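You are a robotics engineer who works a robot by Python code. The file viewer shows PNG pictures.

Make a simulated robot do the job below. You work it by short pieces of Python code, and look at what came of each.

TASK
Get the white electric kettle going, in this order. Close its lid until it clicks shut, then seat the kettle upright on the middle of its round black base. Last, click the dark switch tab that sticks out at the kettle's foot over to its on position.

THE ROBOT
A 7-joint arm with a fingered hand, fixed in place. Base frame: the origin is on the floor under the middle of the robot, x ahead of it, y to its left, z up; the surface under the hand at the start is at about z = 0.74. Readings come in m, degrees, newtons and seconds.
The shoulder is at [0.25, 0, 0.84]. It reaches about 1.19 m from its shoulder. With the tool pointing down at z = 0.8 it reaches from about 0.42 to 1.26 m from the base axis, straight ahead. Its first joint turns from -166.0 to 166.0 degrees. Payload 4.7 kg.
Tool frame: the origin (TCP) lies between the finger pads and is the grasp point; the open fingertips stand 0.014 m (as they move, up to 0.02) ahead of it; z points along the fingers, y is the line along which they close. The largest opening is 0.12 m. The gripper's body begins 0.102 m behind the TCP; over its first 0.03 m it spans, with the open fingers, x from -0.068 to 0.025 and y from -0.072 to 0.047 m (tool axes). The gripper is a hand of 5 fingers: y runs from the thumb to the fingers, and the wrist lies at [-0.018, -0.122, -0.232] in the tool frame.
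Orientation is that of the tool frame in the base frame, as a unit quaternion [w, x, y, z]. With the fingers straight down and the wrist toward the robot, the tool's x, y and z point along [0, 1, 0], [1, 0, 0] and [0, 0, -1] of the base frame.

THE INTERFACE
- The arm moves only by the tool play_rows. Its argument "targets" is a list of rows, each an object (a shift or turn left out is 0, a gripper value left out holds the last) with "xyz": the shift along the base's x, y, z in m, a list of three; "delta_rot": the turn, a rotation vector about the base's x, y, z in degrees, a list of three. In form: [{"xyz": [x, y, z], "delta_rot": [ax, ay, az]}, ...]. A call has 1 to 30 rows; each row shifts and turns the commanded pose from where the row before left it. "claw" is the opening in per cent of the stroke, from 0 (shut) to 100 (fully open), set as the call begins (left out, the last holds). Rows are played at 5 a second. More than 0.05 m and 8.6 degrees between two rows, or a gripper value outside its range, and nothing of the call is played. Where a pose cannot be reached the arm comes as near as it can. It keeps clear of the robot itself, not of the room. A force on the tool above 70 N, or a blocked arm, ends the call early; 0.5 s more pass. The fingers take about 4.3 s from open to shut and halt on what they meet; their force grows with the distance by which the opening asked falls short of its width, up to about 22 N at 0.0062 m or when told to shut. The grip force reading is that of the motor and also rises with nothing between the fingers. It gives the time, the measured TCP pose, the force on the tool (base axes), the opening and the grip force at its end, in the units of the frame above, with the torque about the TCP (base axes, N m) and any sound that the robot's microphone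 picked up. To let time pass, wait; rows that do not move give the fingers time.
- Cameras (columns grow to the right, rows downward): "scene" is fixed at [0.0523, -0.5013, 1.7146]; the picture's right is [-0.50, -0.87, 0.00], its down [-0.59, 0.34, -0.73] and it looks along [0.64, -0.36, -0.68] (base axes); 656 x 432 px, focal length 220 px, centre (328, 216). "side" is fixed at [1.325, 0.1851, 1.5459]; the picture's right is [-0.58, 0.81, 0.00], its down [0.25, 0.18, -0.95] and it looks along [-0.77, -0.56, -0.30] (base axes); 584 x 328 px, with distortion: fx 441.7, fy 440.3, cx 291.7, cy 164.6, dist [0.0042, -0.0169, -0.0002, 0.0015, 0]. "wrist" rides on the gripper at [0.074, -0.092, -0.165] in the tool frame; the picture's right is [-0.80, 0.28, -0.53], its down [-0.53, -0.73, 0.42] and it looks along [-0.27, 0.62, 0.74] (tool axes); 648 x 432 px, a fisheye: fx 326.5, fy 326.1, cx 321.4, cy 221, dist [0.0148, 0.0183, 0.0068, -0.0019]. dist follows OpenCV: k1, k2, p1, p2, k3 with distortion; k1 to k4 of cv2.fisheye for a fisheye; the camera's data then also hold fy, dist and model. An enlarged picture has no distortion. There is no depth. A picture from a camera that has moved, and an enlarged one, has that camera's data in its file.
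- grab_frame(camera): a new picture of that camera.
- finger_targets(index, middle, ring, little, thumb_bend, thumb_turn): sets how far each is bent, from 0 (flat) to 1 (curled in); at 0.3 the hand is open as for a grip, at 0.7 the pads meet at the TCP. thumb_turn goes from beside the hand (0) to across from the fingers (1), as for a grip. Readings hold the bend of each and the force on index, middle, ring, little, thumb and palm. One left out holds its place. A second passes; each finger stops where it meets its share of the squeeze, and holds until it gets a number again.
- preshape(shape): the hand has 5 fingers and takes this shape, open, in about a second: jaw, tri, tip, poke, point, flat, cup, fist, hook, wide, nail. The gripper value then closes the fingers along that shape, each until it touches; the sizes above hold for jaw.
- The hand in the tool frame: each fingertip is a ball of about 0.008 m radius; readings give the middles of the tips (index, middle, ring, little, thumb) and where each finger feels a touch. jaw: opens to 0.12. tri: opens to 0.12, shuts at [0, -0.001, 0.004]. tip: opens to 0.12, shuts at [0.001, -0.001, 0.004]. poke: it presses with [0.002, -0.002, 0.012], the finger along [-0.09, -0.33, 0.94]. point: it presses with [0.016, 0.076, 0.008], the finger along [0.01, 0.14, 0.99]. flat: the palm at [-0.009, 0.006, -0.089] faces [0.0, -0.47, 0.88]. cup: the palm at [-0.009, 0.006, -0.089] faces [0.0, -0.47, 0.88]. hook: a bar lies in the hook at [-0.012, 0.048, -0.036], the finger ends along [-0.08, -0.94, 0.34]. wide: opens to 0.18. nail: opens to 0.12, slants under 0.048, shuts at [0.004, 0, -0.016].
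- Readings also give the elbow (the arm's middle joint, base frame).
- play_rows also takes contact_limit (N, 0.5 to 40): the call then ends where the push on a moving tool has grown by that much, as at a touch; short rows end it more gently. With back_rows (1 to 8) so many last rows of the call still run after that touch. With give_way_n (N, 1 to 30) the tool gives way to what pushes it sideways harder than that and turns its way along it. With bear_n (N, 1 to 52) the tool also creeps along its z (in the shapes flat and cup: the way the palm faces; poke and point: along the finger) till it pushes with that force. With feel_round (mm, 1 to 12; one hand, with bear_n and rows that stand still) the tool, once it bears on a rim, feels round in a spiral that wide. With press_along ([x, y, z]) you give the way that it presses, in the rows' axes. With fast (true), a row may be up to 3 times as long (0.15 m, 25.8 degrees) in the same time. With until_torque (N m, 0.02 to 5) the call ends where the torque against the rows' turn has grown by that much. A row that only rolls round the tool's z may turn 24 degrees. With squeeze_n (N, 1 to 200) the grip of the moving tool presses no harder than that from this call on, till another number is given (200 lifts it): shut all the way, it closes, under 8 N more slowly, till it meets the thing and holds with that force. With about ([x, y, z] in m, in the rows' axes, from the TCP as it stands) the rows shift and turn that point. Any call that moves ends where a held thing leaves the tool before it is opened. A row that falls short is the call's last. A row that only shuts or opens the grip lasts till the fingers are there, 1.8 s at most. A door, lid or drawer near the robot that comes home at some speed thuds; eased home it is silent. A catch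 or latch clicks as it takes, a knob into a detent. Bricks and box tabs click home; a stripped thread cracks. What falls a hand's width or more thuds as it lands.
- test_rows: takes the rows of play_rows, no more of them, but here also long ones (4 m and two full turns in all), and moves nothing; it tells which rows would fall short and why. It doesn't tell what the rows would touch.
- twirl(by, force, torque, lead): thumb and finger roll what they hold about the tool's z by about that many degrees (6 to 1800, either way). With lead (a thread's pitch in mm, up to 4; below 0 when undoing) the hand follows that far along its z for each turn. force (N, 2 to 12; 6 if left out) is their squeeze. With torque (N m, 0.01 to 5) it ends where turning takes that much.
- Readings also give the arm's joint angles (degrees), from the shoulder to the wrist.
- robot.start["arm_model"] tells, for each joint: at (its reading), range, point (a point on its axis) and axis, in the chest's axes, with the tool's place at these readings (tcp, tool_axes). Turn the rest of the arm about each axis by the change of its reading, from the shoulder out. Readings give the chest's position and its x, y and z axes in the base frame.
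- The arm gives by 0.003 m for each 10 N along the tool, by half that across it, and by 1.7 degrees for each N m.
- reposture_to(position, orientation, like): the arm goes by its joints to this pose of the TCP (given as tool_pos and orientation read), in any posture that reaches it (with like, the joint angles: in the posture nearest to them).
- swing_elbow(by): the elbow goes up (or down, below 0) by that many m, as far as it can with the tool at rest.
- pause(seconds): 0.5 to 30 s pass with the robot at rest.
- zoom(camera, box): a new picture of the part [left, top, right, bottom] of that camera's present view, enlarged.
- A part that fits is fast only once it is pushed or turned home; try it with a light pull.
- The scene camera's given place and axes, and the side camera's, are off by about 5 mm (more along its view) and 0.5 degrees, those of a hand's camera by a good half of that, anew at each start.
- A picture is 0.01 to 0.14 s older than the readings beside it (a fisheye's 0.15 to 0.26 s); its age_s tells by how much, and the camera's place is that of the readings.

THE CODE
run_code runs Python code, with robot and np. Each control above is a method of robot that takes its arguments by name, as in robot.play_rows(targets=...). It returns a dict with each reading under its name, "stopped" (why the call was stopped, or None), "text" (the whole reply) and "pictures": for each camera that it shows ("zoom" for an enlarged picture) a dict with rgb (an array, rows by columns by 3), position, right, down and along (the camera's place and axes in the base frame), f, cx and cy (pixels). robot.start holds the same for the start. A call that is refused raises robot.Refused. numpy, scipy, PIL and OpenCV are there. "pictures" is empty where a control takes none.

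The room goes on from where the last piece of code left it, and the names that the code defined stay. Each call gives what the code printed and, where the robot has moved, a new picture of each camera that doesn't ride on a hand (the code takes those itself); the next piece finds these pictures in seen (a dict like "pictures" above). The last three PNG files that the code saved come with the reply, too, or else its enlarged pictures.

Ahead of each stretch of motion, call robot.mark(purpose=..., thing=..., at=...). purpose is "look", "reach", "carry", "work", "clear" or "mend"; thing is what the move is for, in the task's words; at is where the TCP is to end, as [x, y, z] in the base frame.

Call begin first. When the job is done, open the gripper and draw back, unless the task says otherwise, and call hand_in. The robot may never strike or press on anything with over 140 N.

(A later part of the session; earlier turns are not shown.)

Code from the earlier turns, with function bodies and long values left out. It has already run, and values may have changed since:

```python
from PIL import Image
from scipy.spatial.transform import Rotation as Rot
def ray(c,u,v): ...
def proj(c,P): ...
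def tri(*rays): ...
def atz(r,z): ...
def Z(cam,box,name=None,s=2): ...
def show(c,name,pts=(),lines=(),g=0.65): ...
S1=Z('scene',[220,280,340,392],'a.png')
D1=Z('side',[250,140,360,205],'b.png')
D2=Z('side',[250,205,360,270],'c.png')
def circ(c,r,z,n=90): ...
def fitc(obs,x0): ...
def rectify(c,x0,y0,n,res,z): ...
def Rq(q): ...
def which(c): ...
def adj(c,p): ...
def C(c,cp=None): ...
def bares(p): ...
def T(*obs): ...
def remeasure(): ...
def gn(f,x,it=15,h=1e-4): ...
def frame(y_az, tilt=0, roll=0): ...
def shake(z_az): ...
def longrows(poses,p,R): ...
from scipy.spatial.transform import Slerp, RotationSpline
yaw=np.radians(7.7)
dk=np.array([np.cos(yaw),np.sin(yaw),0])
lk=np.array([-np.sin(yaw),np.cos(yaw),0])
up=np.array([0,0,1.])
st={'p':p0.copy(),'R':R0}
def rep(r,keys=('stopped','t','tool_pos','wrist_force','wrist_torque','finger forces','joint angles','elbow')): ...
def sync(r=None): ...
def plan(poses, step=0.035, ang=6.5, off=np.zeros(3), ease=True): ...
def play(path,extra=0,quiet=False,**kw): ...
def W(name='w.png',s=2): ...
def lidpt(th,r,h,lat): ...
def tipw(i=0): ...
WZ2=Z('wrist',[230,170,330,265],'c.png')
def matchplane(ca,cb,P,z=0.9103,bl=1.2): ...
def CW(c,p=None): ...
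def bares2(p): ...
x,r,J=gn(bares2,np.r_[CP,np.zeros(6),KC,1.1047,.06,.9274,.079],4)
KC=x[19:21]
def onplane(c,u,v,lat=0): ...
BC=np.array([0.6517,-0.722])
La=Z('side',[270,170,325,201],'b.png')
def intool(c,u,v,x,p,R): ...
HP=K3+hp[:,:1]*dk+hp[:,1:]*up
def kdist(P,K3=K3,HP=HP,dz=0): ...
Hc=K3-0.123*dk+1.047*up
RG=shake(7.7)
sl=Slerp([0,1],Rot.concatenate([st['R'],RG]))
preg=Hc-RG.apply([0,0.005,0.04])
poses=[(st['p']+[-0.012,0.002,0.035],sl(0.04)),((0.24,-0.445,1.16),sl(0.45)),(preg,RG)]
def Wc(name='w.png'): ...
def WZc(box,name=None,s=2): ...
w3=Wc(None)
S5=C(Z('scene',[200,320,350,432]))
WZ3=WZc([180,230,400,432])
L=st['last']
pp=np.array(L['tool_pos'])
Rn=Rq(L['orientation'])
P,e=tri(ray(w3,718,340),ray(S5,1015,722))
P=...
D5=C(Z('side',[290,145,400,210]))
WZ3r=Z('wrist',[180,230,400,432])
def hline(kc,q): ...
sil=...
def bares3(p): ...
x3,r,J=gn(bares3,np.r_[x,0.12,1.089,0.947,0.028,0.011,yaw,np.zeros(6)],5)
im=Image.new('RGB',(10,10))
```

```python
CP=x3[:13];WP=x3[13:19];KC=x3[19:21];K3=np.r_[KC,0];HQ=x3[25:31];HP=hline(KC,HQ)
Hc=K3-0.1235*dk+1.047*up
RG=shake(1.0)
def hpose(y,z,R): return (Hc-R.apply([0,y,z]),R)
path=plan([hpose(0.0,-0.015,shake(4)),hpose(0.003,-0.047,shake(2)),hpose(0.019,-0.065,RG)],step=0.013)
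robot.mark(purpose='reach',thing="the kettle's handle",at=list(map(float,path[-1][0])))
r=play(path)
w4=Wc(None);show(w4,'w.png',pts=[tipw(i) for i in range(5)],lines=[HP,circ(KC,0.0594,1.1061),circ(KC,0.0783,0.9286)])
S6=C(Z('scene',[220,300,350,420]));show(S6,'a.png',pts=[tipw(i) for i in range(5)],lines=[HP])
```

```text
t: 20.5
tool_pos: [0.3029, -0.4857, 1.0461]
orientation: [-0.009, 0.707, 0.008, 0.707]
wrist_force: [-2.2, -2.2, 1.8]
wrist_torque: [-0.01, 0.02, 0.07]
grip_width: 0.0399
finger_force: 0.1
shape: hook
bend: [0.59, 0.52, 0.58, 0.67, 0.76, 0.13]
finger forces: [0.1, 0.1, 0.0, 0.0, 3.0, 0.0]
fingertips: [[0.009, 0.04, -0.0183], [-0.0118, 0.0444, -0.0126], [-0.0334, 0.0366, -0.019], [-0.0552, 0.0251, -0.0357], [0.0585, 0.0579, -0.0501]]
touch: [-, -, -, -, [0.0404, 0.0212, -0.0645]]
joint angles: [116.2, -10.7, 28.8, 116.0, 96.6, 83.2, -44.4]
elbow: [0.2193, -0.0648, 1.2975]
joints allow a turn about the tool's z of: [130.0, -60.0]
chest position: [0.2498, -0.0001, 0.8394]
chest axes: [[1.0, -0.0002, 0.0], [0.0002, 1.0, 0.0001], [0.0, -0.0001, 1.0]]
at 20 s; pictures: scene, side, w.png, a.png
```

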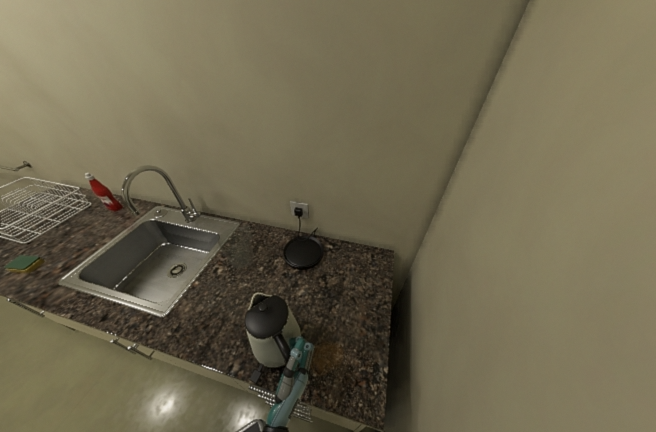

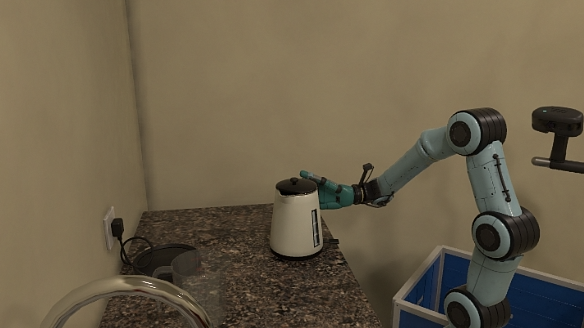

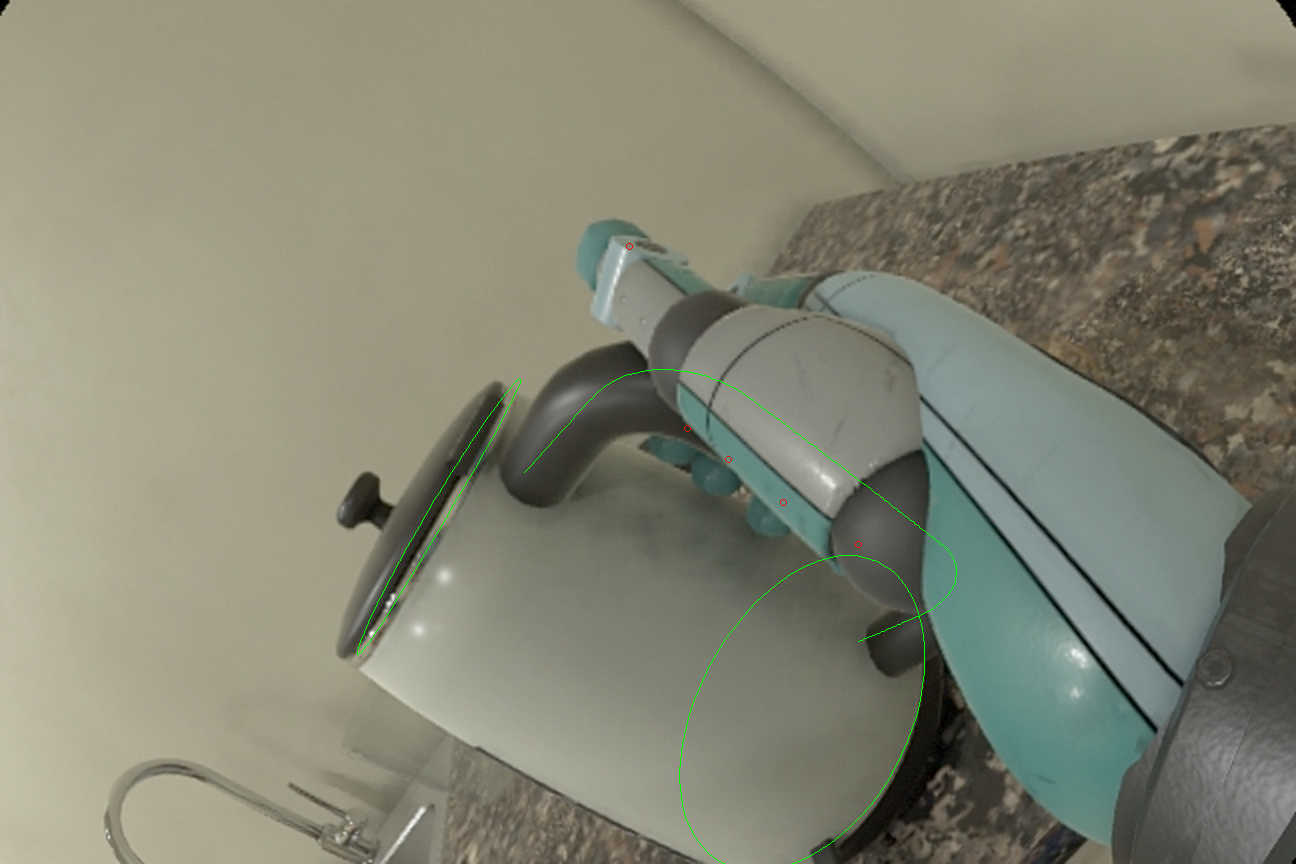

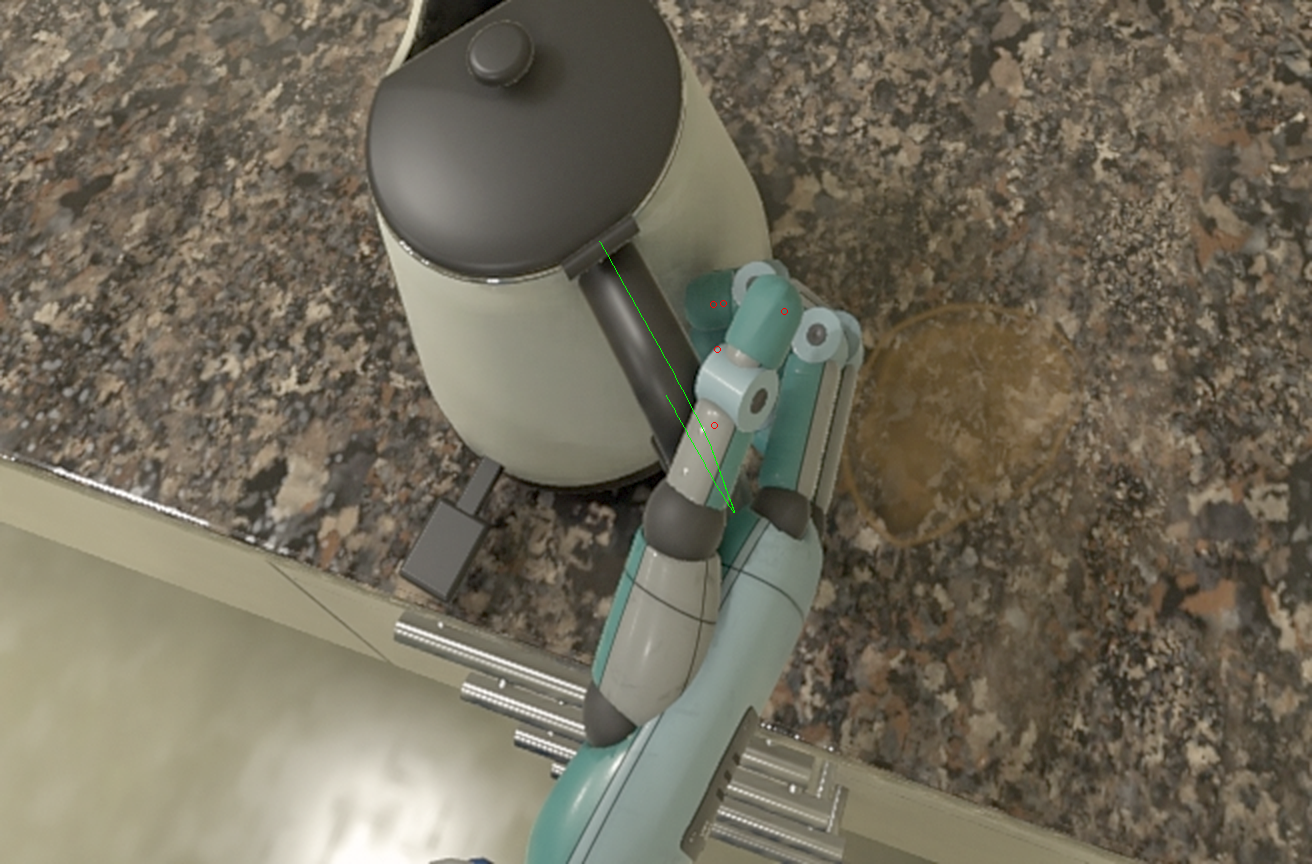

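```python
path=plan([(st['p']+[0,0,0.004],RG)],step=0.002,ease=False)
r=play(path,extra=10,claw=0)
w4=Wc(None);show(w4,'w.png',pts=[tipw(i) for i in range(5)],lines=[HP,circ(KC,0.0594,1.1061),circ(KC,0.0783,0.9286)])
S6=C(Z('scene',[220,300,350,420]));show(S6,'a.png',pts=[tipw(i) for i in range(5)],lines=[HP])
```

```text
t: 23.6
tool_pos: [0.3065, -0.4856, 1.0498]
orientation: [-0.008, 0.707, 0.011, 0.707]
wrist_force: [3.6, 0.1, -0.4]
mean force: [2.35, -0.42, 0.45]
wrist_torque: [-0.18, -0.06, 0.06]
grip_width: 0.0092
finger_force: 22.0
shape: hook
bend: [0.89, 0.94, 0.92, 0.81, 0.76, 0.13]
finger forces: [2.7, 3.6, 7.1, 3.1, 2.8, 0.0]
fingertips: [[0.0088, 0.0034, -0.0507], [-0.0121, -0.0006, -0.0591], [-0.0321, -0.001, -0.0624], [-0.0534, 0.0053, -0.0525], [0.0585, 0.0579, -0.0501]]
touch: [[0.0091, 0.0077, -0.0556], [-0.0118, 0.0044, -0.0626], [-0.035, 0.0275, -0.0696], [-0.0585, 0.0261, -0.0745], [0.0393, 0.0191, -0.0661]]
joint angles: [115.9, -10.9, 28.6, 115.9, 96.8, 83.2, -44.3]
elbow: [0.2192, -0.0619, 1.3015]
joints allow a turn about the tool's z of: [130.0, -60.0]
chest position: [0.2499, -0.0001, 0.8394]
chest axes: [[1.0, 0.0, -0.0002], [0.0, 1.0, 0.0001], [0.0002, -0.0001, 1.0]]
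at 24 s; pictures: scene, side, w.png, a.png
```

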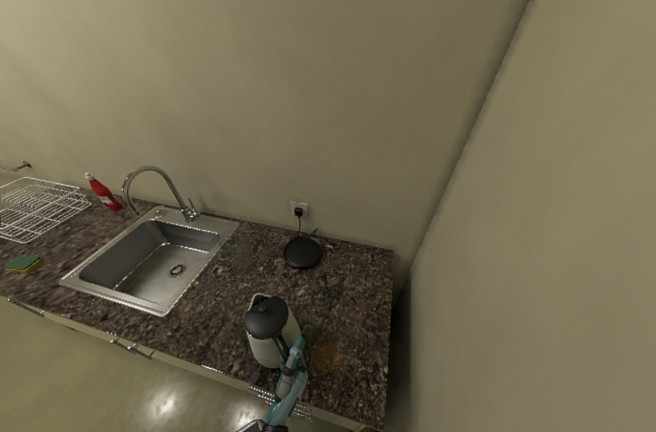

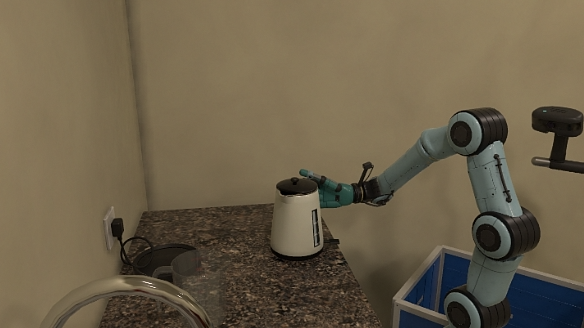

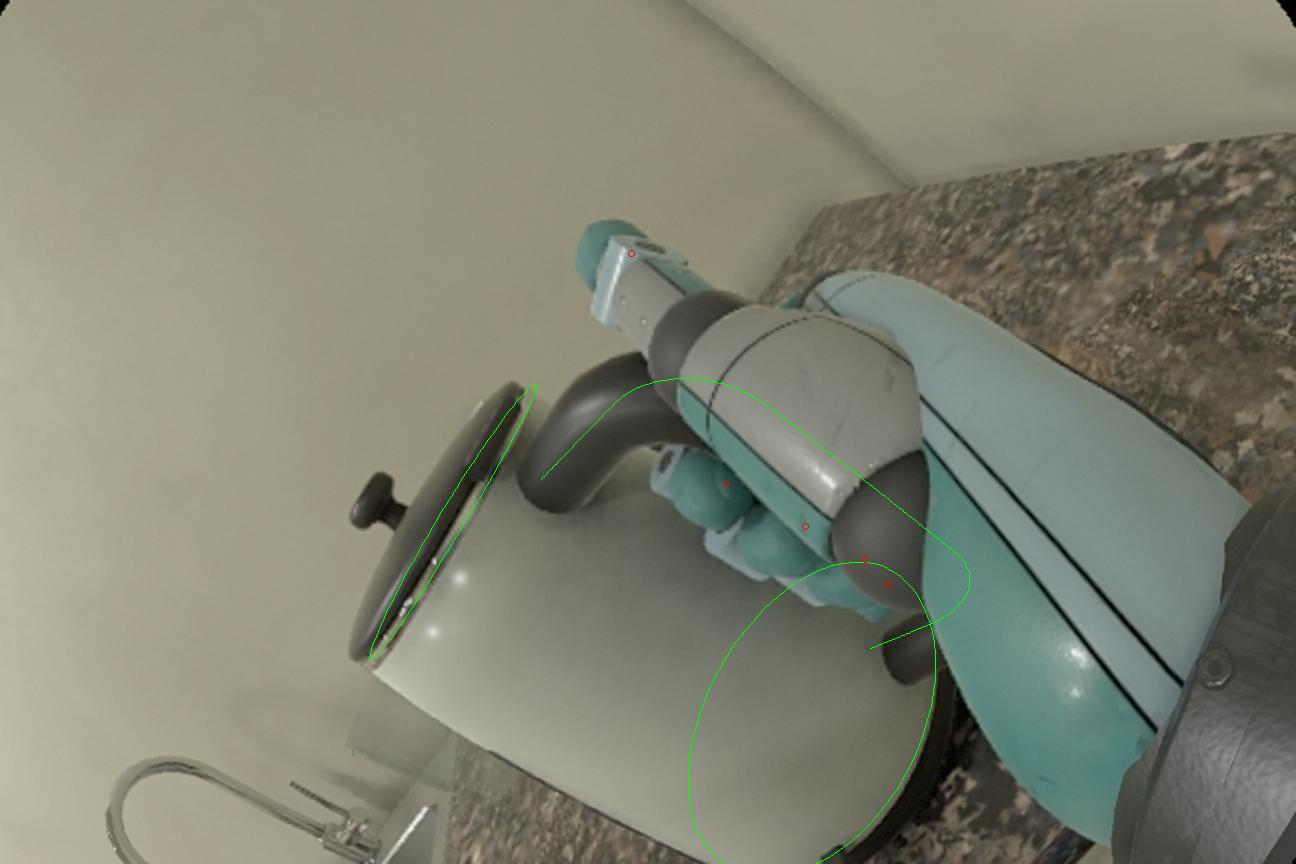

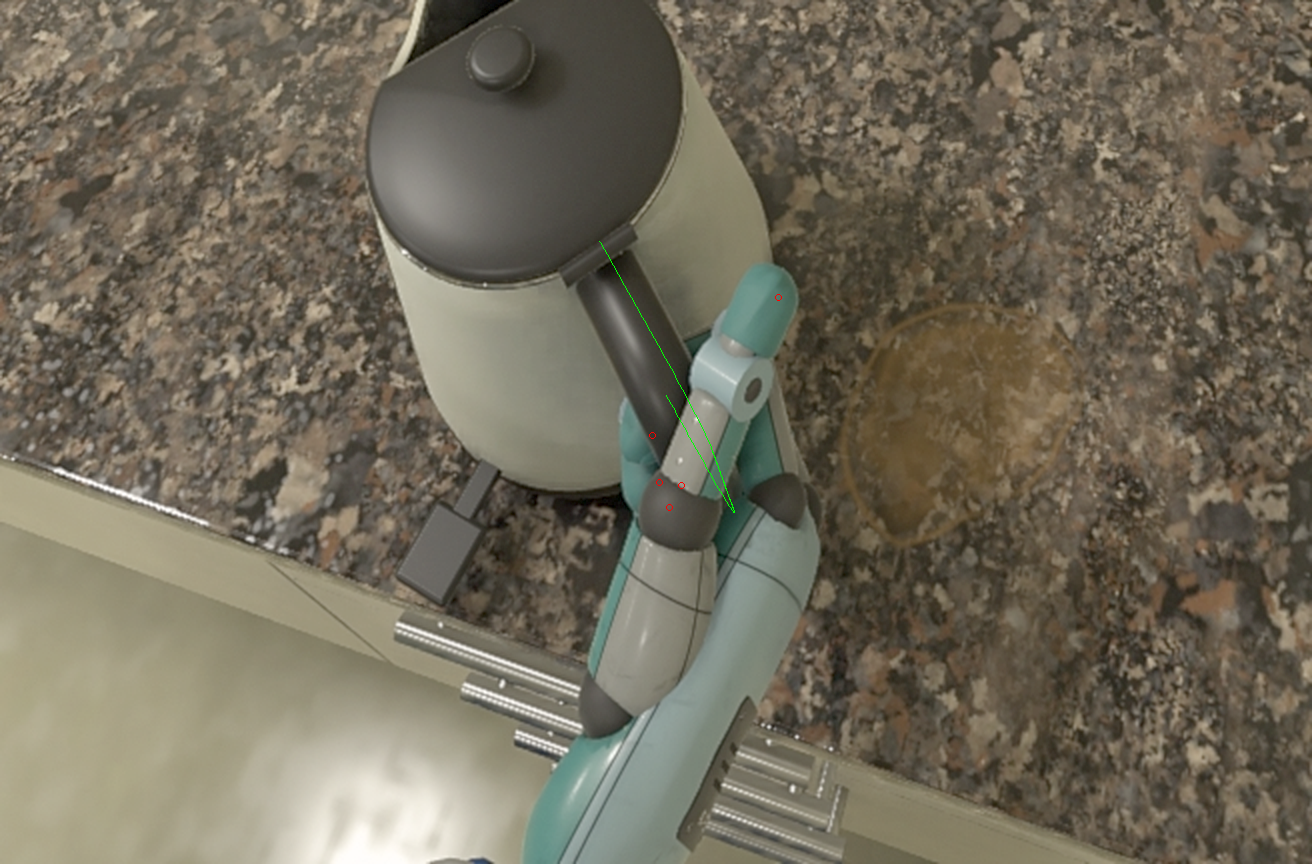

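```python
HO=np.array([-0.02,0.017,-0.068])
robot.mark(purpose='carry',thing="the kettle",at=list(map(float,st['p']+np.r_[BC-KC,0.016])))
def rotv(ax,deg): return Rot.from_rotvec(np.radians(deg)*np.array(ax,float))
h0=st['p']+st['R'].apply(HO)
path=plan([(h0+[0.002,0,0.045],rotv(lk,-4)*RG)],step=0.007,off=HO)
r=play(path,extra=2)
w5=Wc()
S7=C(Z('scene',[220,280,350,410],None));show(S7,'a.png')
D7=C(Z('side',[230,160,390,270]));show(D7,'b.png')
```

```text
t: 26.4
tool_pos: [0.3054, -0.4863, 1.0977]
orientation: [-0.012, 0.688, 0.003, 0.726]
wrist_force: [0.0, 0.5, -14.9]
mean force: [-0.02, 0.07, -13.44]
wrist_torque: [0.01, 0.37, -0.03]
grip_width: 0.0052
finger_force: 21.9
shape: hook
bend: [0.93, 1.0, 0.98, 0.85, 0.81, 0.13]
finger forces: [21.3, 6.3, 5.5, 2.1, 0.0, 13.3]
fingertips: [[0.0077, -0.0035, -0.0564], [-0.0114, -0.0059, -0.0697], [-0.0324, -0.0075, -0.0708], [-0.0531, 0.0011, -0.0575], [0.0471, 0.0628, -0.0525]]
touch: [[0.0149, 0.0152, -0.0417], [-0.0105, 0.0232, -0.0652], [-0.0335, 0.0224, -0.0722], [-0.0568, 0.0189, -0.0862], -]
joint angles: [115.8, -12.6, 25.9, 115.2, 97.9, 83.5, -36.8]
elbow: [0.2308, -0.0385, 1.3023]
joints allow a turn about the tool's z of: [120.0, -60.0]
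chest position: [0.25, -0.0002, 0.8394]
chest axes: [[1.0, 0.0, -0.0002], [0.0, 1.0, 0.0003], [0.0002, -0.0003, 1.0]]
at 26 s; pictures: scene, side, w.png, a.png, b.png
```

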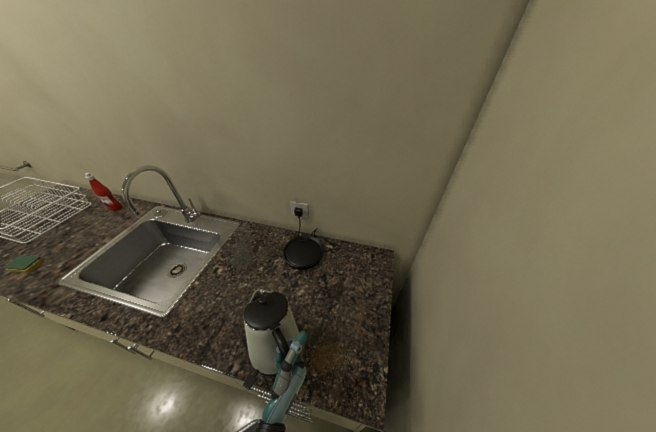

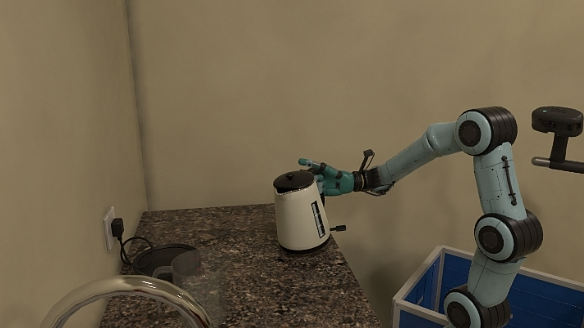

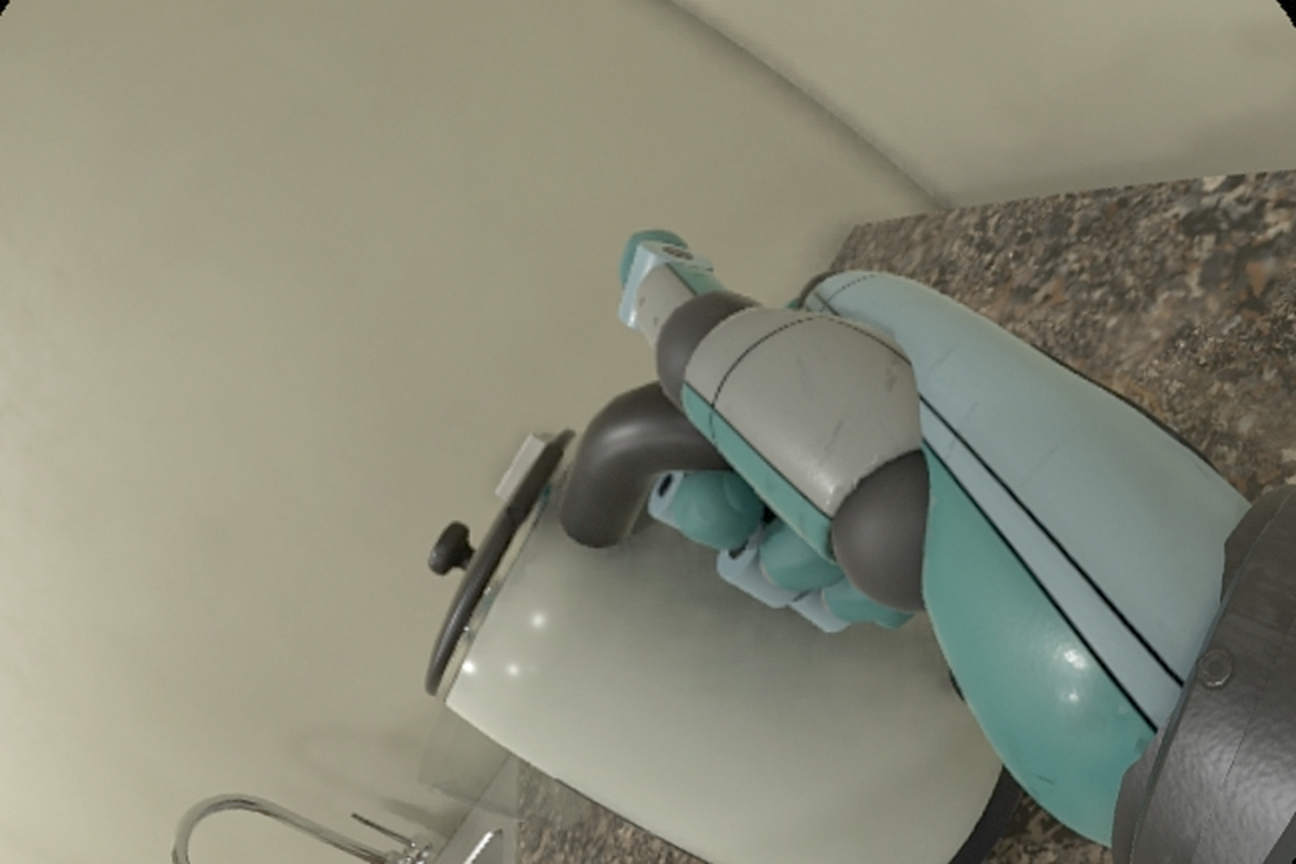

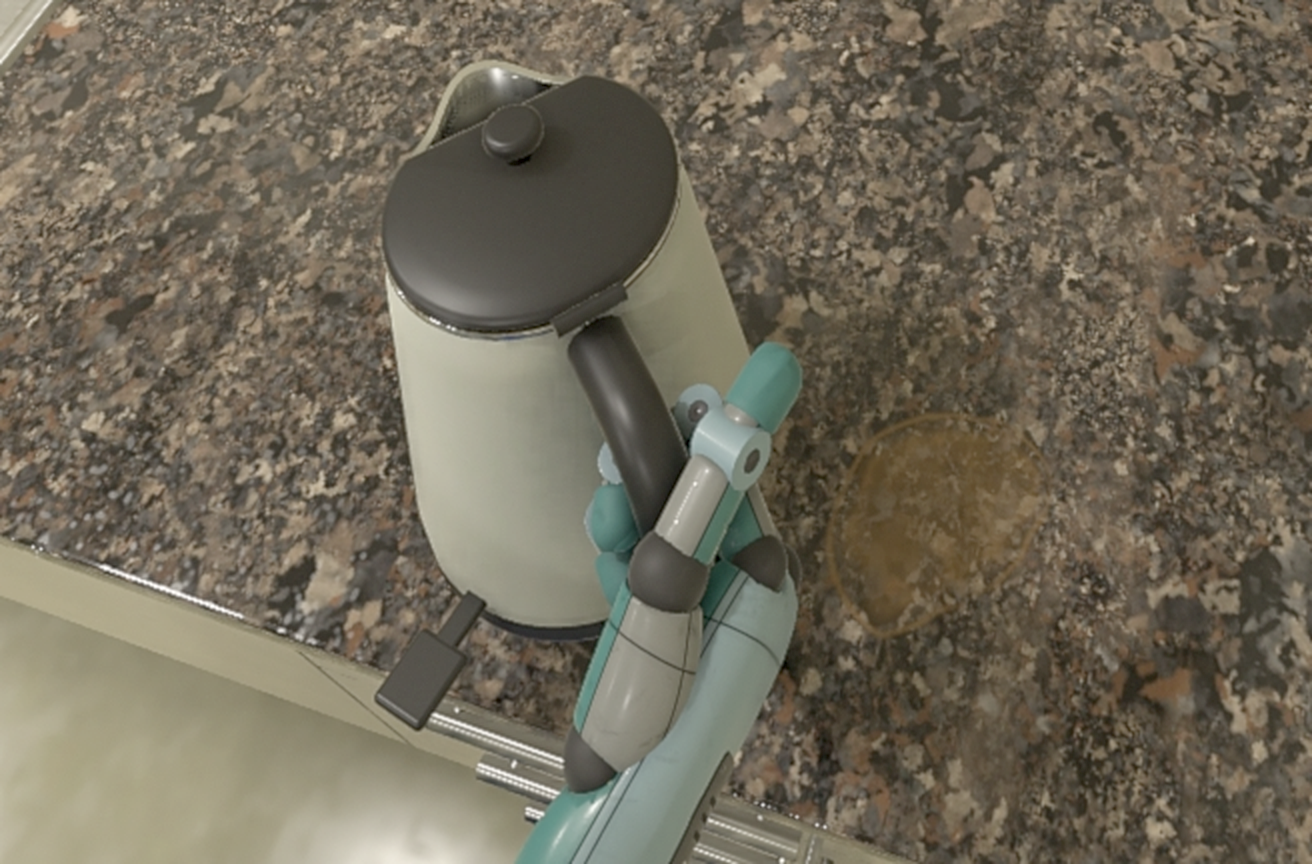

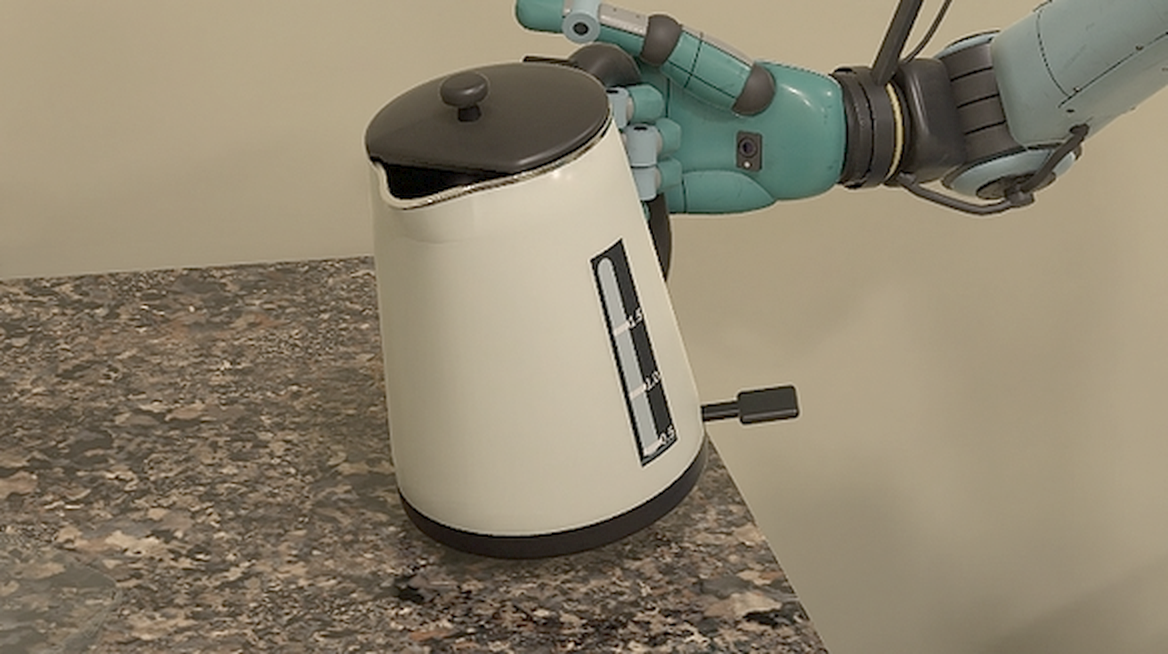

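```python
ZC=CP[12]
K0=np.r_[KC,ZC];RK0=Rot.from_euler('z',HQ[5])
def loc(P): return RK0.inv().apply(np.array(P)-K0)
M={'tabOL':loc(T((S1,427,772),(D2,924,375))[0]),'tabOR':loc(T((S1,476,800),(D2,915,338))[0]),'tabIL':loc(T((S1,470,692),(D2,832,376))[0]),'tabIR':loc(T((S1,520,720),(D2,826,339))[0])}
kn=onplane(C(La),514,175);M['knob']=np.array([kn[0],0,kn[1]-ZC])
print(M)
ZW,RW=x3[23]-ZC,x3[24]; ZR,RR=x3[21]-ZC,x3[22]
bz=np.array([0.9286,0.94,0.97,1.015,1.052,1.1])-0.9115;br=[0.0783,0.0778,0.075,0.0705,0.0657,0.059]
def kfit(pts,circs,sils,x0):
    def f(p):
        R=Rot.from_rotvec(p[3:]);r=[]
        def lr(c,uv):
            o,d=ray(c,*uv);return R.inv().apply(o-p[:3]),R.inv().apply(d)
        for c,n,uv in pts:
            o,d=lr(c,uv);r+=list(np.cross(M[n]-o,d))
        for c,(z,rad),uvs in circs:
            for uv in uvs:
                o,d=lr(c,uv);P=atz((o,d),z);rr=np.linalg.norm(P[:2]);Q=np.r_[P[:2]/rr*rad,z];t=np.array([-P[1],P[0],0]);n=np.cross(t,d);r.append((Q-o)@n/np.linalg.norm(n))
        for c,uvs in sils:
            for uv in uvs:
                o,d=lr(c,uv);t0=-(o[:2]@d[:2])/(d[:2]@d[:2]);P=o+(t0+np.linspace(-.12,.12,400))[:,None]*d
                r.append((np.linalg.norm(P[:,:2],axis=1)-np.interp(P[:,2],bz,br)).min())
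        return np.array(r)*1000
    p,r,J=gn(f,x0,8);R=Rot.from_rotvec(p[3:])
    print('kettle',p[:3].round(4),'ypr',R.as_euler('ZYX',degrees=True).round(1),'res',r.round(1))
    return p[:3],R
def kshow(c,name,Kp,KR,extra=()):
    show(c,name,pts=[Kp+KR.apply(v) for v in M.values()],lines=[Kp+KR.apply(circ((0,0),RW,ZW)),Kp+KR.apply(circ((0,0),RR,ZR))]+list(extra))
Kp,KR=kfit([(S7,'knob',(513,130)),(D7,'knob',(463,82)),(S7,'tabOL',(375,697)),(S7,'tabOR',(418,725)),(S7,'tabIL',(421,630)),(S7,'tabIR',(466,657)),(D7,'tabOL',(798,410)),(D7,'tabOR',(793,386)),(D7,'tabIR',(738,393))],
 [(D7,(ZW,RW),[(402,495),(440,523),(510,536),(600,524),(670,487),(700,450)]),(S7,(ZW,RW),[(500,617),(550,626),(600,621)]),(S7,(ZR,RR),[(395,292),(440,328),(500,339),(650,258),(679,200)]),(D7,(ZR,RR),[(540,172),(590,145)])],
 [(D7,[(376,260),(385,380),(393,460),(635,185),(670,300),(695,390)]),(S7,[(396,360),(411,470),(705,230),(738,320)])],np.r_[K0+[0,0,0.03],0,0.15,0.13])
print('lowest',(Kp+KR.apply(circ((0,0),0.076,0)))[:,2].min())
remeasure()
```

```text
{'tabOL': array([-0.05153043,  0.11358506,  0.02348754]), 'tabOR': array([-0.0708652 ,  0.10279865,  0.02408754]), 'tabIL': array([-0.03784812,  0.09032297,  0.02378754]), 'tabIR': array([-0.0580161 ,  0.07934741,  0.02408754]), 'knob': array([0.0138    , 0.        , 0.22448754])}
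kettle [ 0.3374 -0.4771  0.9338] ypr [4.9 9.4 5.7] res [-0.2  2.2 -0.5 -0.   0.  -0.   0.1 -0.8  0.  -0.5 -0.5 -0.3  0.5 -0.3
  0.3 -0.7 -0.  -0.3  0.1  0.7 -0.6 -0.1  0.4 -0.1 -0.5  0.2  0.5 -0.1
 -0.5 -0.3  0.5  0.1  0.1 -0.1 -0.4  0.1  0.2 -0.1 -0.1 -1.  -0.1  0.7
  0.1 -1.  -0.7 -0.4 -0.6 -0.9 -0.9 -0.6 -0.2 -0.9 -0.2]
lowest 0.9193085943997968
spout (array([ 0.4408, -0.4827,  1.1055]), [0.0017, 0.0017])
lid L (array([ 0.3143, -0.458 ,  1.2132]), [0.0024, 0.0024]) R (array([ 0.3252, -0.5324,  1.2128]), [0.0012, 0.0012])
hinge (array([ 0.299 , -0.485 ,  1.1096]), [0.0005, 0.0005]) (array([ 0.3028, -0.5124,  1.1093]), [0.0011, 0.0011])
tab (array([ 0.2967, -0.3846,  0.9356]), [0.0003, 0.0003]) (array([ 0.279 , -0.3979,  0.9362]), [0.0004, 0.0004]) (array([ 0.3134, -0.4058,  0.9359]), [0.0002, 0.0002]) (array([ 0.2949, -0.4194,  0.9362]), [0.0006, 0.0006])
base inner (array([ 0.6513, -0.7192,  0.9279,  0.0784]), array([-0.    ,  0.0003, -0.0003, -0.0004, -0.0011, -0.0011, -0.0003,
       -0.0012,  0.0007,  0.0012,  0.0008,  0.001 ,  0.0008,  0.0002,
        0.0005, -0.    , -0.0011]))
base outer (array([ 0.6513, -0.7196,  0.9338,  0.0892]), array([-0.0003,  0.0005,  0.0005,  0.0012, -0.0003, -0.0003, -0.0007,
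       -0.0001,  0.0007,  0.0007,  0.0006, -0.0005, -0.0011,  0.0002,
       -0.0008, -0.0006,  0.0006, -0.0001,  0.0008, -0.001 , -0.    ]))
kettle rim (array([ 0.3624, -0.4902,  1.1059,  0.0594]), array([-0.0001, -0.0006,  0.0011, -0.0004,  0.    ,  0.0003, -0.0012,
       -0.0002,  0.0004,  0.0005, -0.0001,  0.0001,  0.    ,  0.0001]))
kettle white bottom (array([ 0.3638, -0.4904,  0.9293,  0.0787]), array([ 0.0003,  0.0006,  0.0003, -0.0003, -0.0001, -0.0003, -0.0004,
       -0.0004,  0.0007,  0.0007, -0.0003, -0.0008, -0.    ,  0.    ]))
at 26 s; pictures: none, as the robot has not moved
```

```python
BC=np.array([0.6513,-0.7194])
def grip_rel(Kp,KR):
    # kettle relative to the commanded tool pose
    return st['R'].inv().apply(Kp-st['p']), st['R'].inv()*KR
KO,KRel=grip_rel(Kp,KR)
Rlev=Rot.from_euler('z',3,degrees=True)*KRel.inv()
dirn=np.r_[BC-Kp[:2],0];dirn/=np.linalg.norm(dirn)
sl=Slerp([0,1],Rot.concatenate([st['R'],Rlev]))
tgt=np.r_[BC,0.955]-0.065*dirn
path=plan([(np.r_[Kp[:2],0.96]+0.04*dirn,sl(0.5)),(np.r_[Kp[:2],0.966]+0.14*dirn,Rlev),(tgt,Rlev)],step=0.02,ang=2,off=KO)
robot.mark(purpose='carry',thing="the kettle",at=list(map(float,np.r_[BC,0.927]-Rlev.apply(KO))))
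t=robot.test_rows(targets=longrows(path,st['p'],st['R']))['text'];print(len(path),t)
if 'every row is in reach' in t:
    r=play(path,extra=2)
    w6=Wc()
    S8=C(Z('scene',[250,195,370,300],None));show(S8,'a.png')
    D8=C(Z('side',[110,165,290,285]));show(D8,'b.png')
```

```text
20 every row is in reach
fingertips at the last pose, as now bent (base frame): [[0.484, -0.67, 1.107], [0.476, -0.668, 1.085], [0.479, -0.669, 1.065], [0.497, -0.679, 1.048], [0.478, -0.733, 1.151]]
t: 31.8
tool_pos: [0.5407, -0.6722, 1.1099]
orientation: [0.028, 0.617, 0.029, 0.786]
wrist_force: [-0.2, -0.3, -14.0]
mean force: [0.03, -0.29, -13.42]
wrist_torque: [-0.46, 0.48, 0.01]
grip_width: 0.0022
finger_force: 22.1
shape: hook
bend: [0.99, 1.0, 1.0, 0.9, 0.81, 0.13]
finger forces: [16.3, 11.0, 10.2, 4.0, 0.0, 30.2]
fingertips: [[0.0078, -0.0113, -0.0665], [-0.0117, -0.0102, -0.0792], [-0.0323, -0.0105, -0.0805], [-0.0536, -0.0006, -0.0669], [0.0471, 0.0628, -0.0525]]
touch: [[0.0129, 0.0055, -0.0505], [-0.0123, -0.0052, -0.0737], [-0.0332, 0.0164, -0.0735], [-0.0507, 0.0006, -0.0724], -]
joint angles: [82.8, 5.9, 27.0, 95.5, 131.5, 67.3, -48.2]
elbow: [0.2735, -0.1926, 1.2654]
joints allow a turn about the tool's z of: [150.0, -130.0]
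chest position: [0.2501, -0.0004, 0.8393]
chest axes: [[1.0, 0.0, -0.0004], [0.0, 1.0, 0.0005], [0.0004, -0.0005, 1.0]]
at 32 s; pictures: scene, side, w.png, a.png, b.png
```

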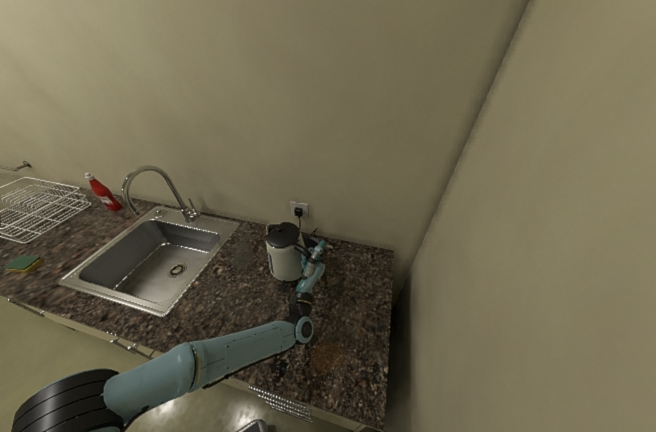

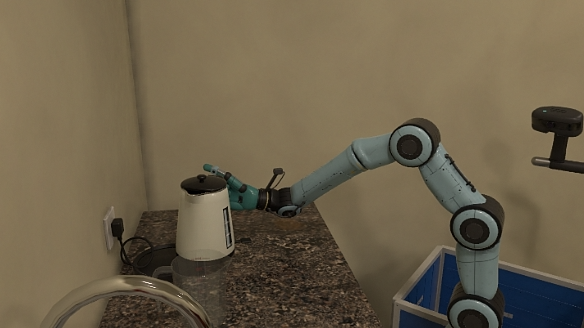

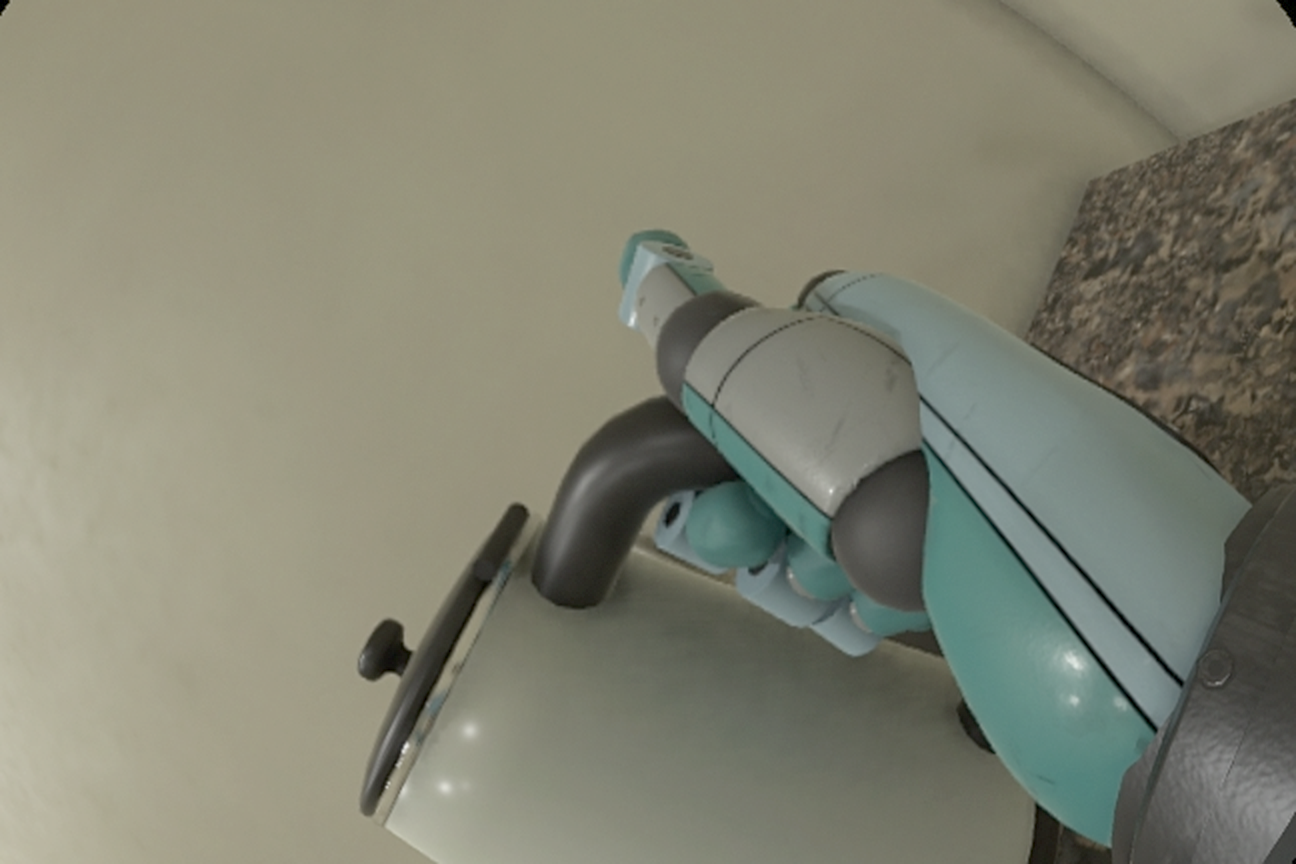

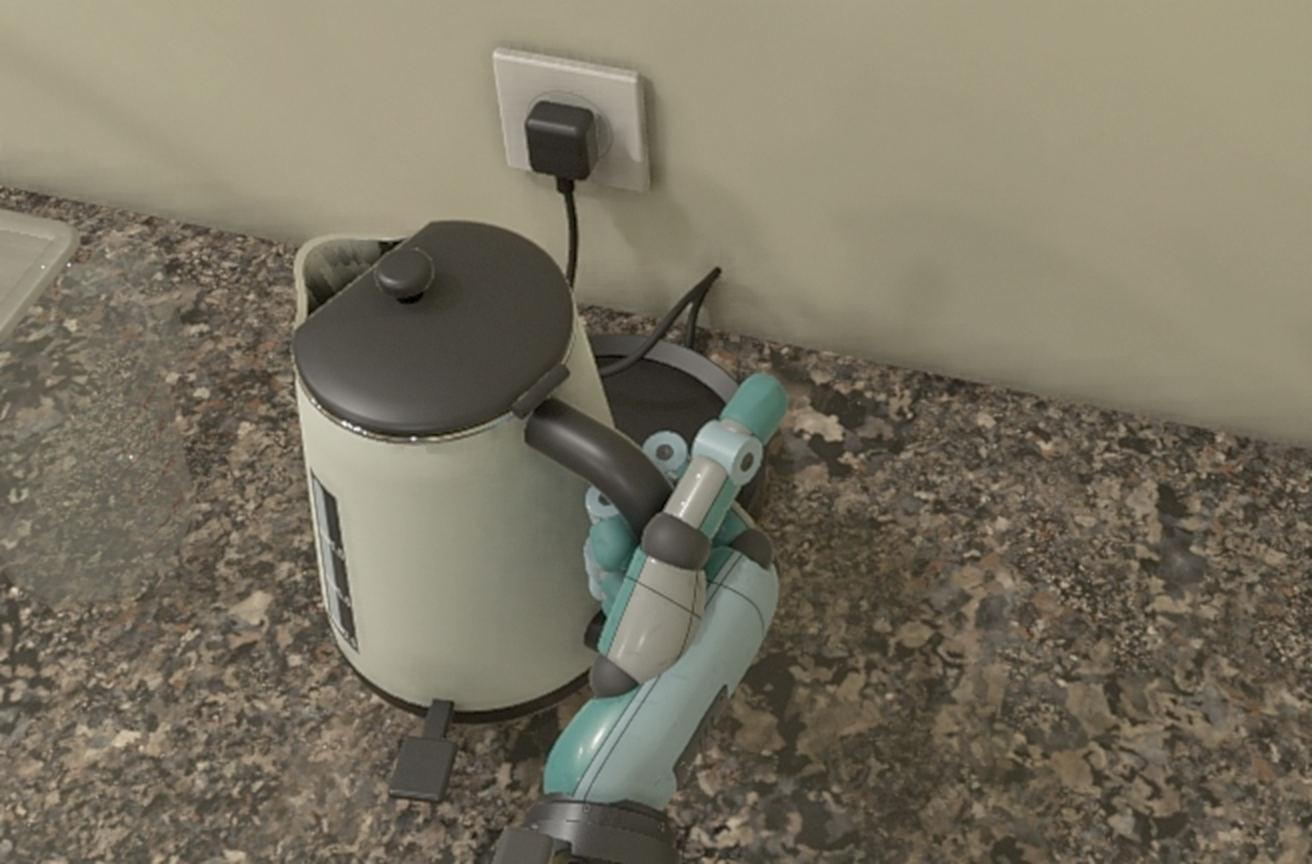

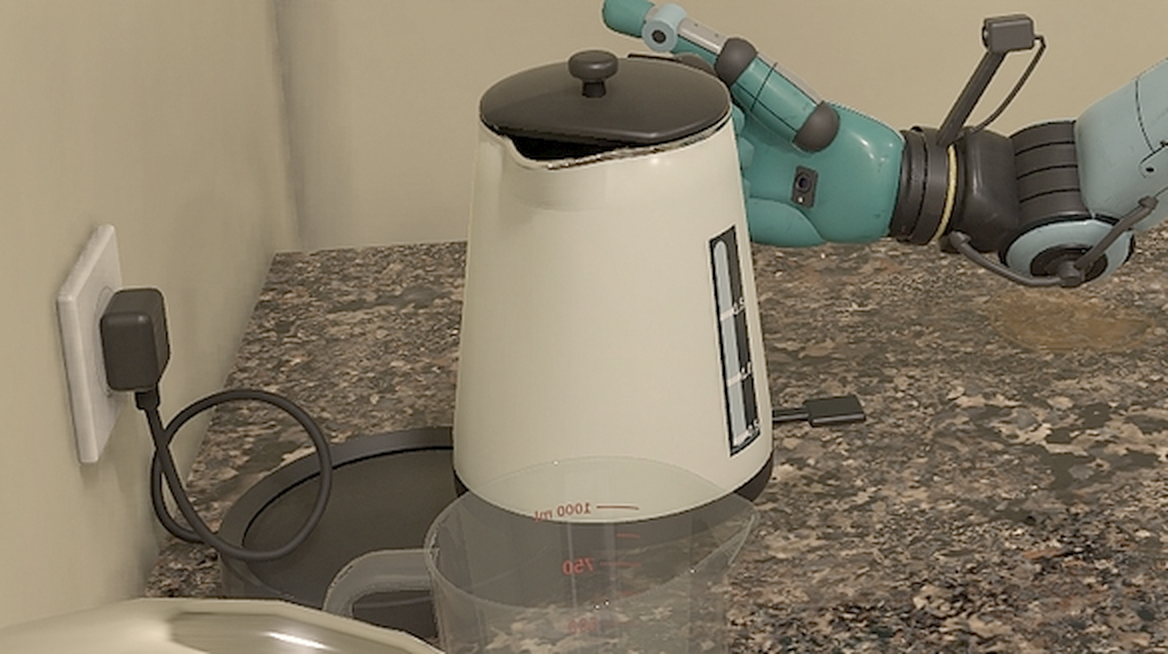

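```python
Kp,KR=kfit([(S8,'knob',(405,266)),(D8,'knob',(593,57)),(S8,'tabOL',(388,793)),(S8,'tabOR',(440,799)),(S8,'tabIL',(405,736)),(S8,'tabIR',(455,741)),(D8,'tabOL',(864,413)),(D8,'tabOR',(855,395)),(D8,'tabIR',(805,399))],
 [(D8,(ZW,RW),[(454,465),(480,496),(550,519),(620,522),(700,508),(750,482),(772,452)]),(S8,(ZW,RW),[(345,658),(390,694),(480,711),(540,697),(585,671)]),(S8,(ZR,RR),[(305,395),(350,431),(410,444),(480,430),(574,330)]),(D8,(ZR,RR),[(670,150),(715,133)])],
 [(D8,[(473,190),(463,300),(456,420),(741,190),(758,300),(770,410)]),(S8,[(305,480),(319,580),(592,350),(606,400)])],np.r_[tgt,0,0.0,0.3])
print('lowest',(Kp+KR.apply(circ((0,0),0.076,0)))[:,2].min())
kshow(D8,'b.png',Kp,KR,[circ(BC,0.0892,0.9338),Kp+KR.apply(circ((0,0),0.076,0))])
```

```text
kettle [ 0.5894 -0.6316  0.9547] ypr [23.4 -1.1 -1.8] res [-0.4  1.4 -1.1 -0.3  0.3  0.4  0.3 -0.8  0.4 -0.3  0.2 -0.2  0.  -0.6
  0.2 -0.5 -0.9  0.  -0.7  1.4  0.5 -0.4  0.3  0.6 -0.3  0.9  0.   0.1
 -0.7 -0.9 -0.6  0.3  0.3 -0.2  0.8  0.3  0.3  0.3  0.1  0.5  0.7  1.
  0.1 -0.6  1.8  1.3  0.1 -0.4 -0.7 -1.4 -0.9 -1.1  0.1  0.4  0.8 -0.7]
lowest 0.9519048851915223
at 32 s; pictures: b.png
```

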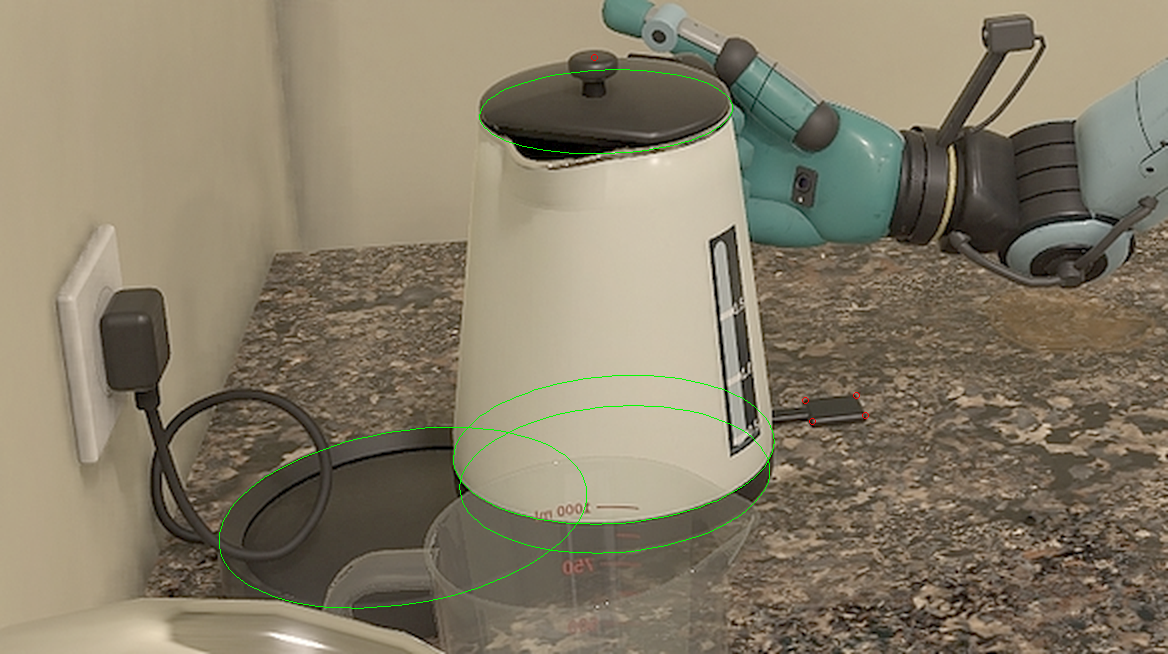

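```python
KO,KRel=grip_rel(Kp,KR)
Rlev=Rot.from_euler('z',21,degrees=True)*KRel.inv()
robot.mark(purpose='carry',thing="the kettle",at=list(map(float,np.r_[BC,0.927]-Rlev.apply(KO))))
mid=np.r_[(Kp[:2]+BC)/2,0.9425]
path=plan([(mid,Rlev),(np.r_[BC,0.941],Rlev)],step=0.005,ang=2,off=KO)
r=play(path,extra=2,contact_limit=7)
w7=Wc()
S9=C(Z('scene',[260,185,370,290],None));show(S9,'a.png')
D9=C(Z('side',[90,170,270,290]));show(D9,'b.png')
```

```text
t: 37.7
tool_pos: [0.603, -0.7627, 1.1007]
orientation: [0.038, 0.633, 0.012, 0.773]
wrist_force: [-2.8, 1.7, -12.8]
mean force: [-3.37, 1.21, -12.67]
wrist_torque: [-0.51, 0.64, 0.1]
grip_width: 0.0013
finger_force: 22.1
shape: hook
bend: [1.0, 1.0, 1.0, 0.92, 0.81, 0.13]
finger forces: [20.7, 12.6, 11.9, 5.5, 0.1, 31.6]
fingertips: [[0.0082, -0.0113, -0.0682], [-0.0109, -0.0113, -0.0808], [-0.0323, -0.0118, -0.0836], [-0.0516, -0.005, -0.0697], [0.0471, 0.0628, -0.0525]]
touch: [[0.0133, 0.0032, -0.0517], [-0.0127, -0.0058, -0.0753], [-0.0328, 0.0151, -0.0726], [-0.0507, -0.0024, -0.0729], -]
joint angles: [77.9, 17.1, 23.7, 82.4, 134.2, 57.8, -48.2]
elbow: [0.3063, -0.2567, 1.2289]
joints allow a turn about the tool's z of: [160.0, -170.0]
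chest position: [0.25, -0.0003, 0.8394]
chest axes: [[1.0, 0.0, -0.0003], [0.0, 1.0, 0.0005], [0.0003, -0.0005, 1.0]]
at 38 s; pictures: scene, side, w.png, a.png, b.png
```

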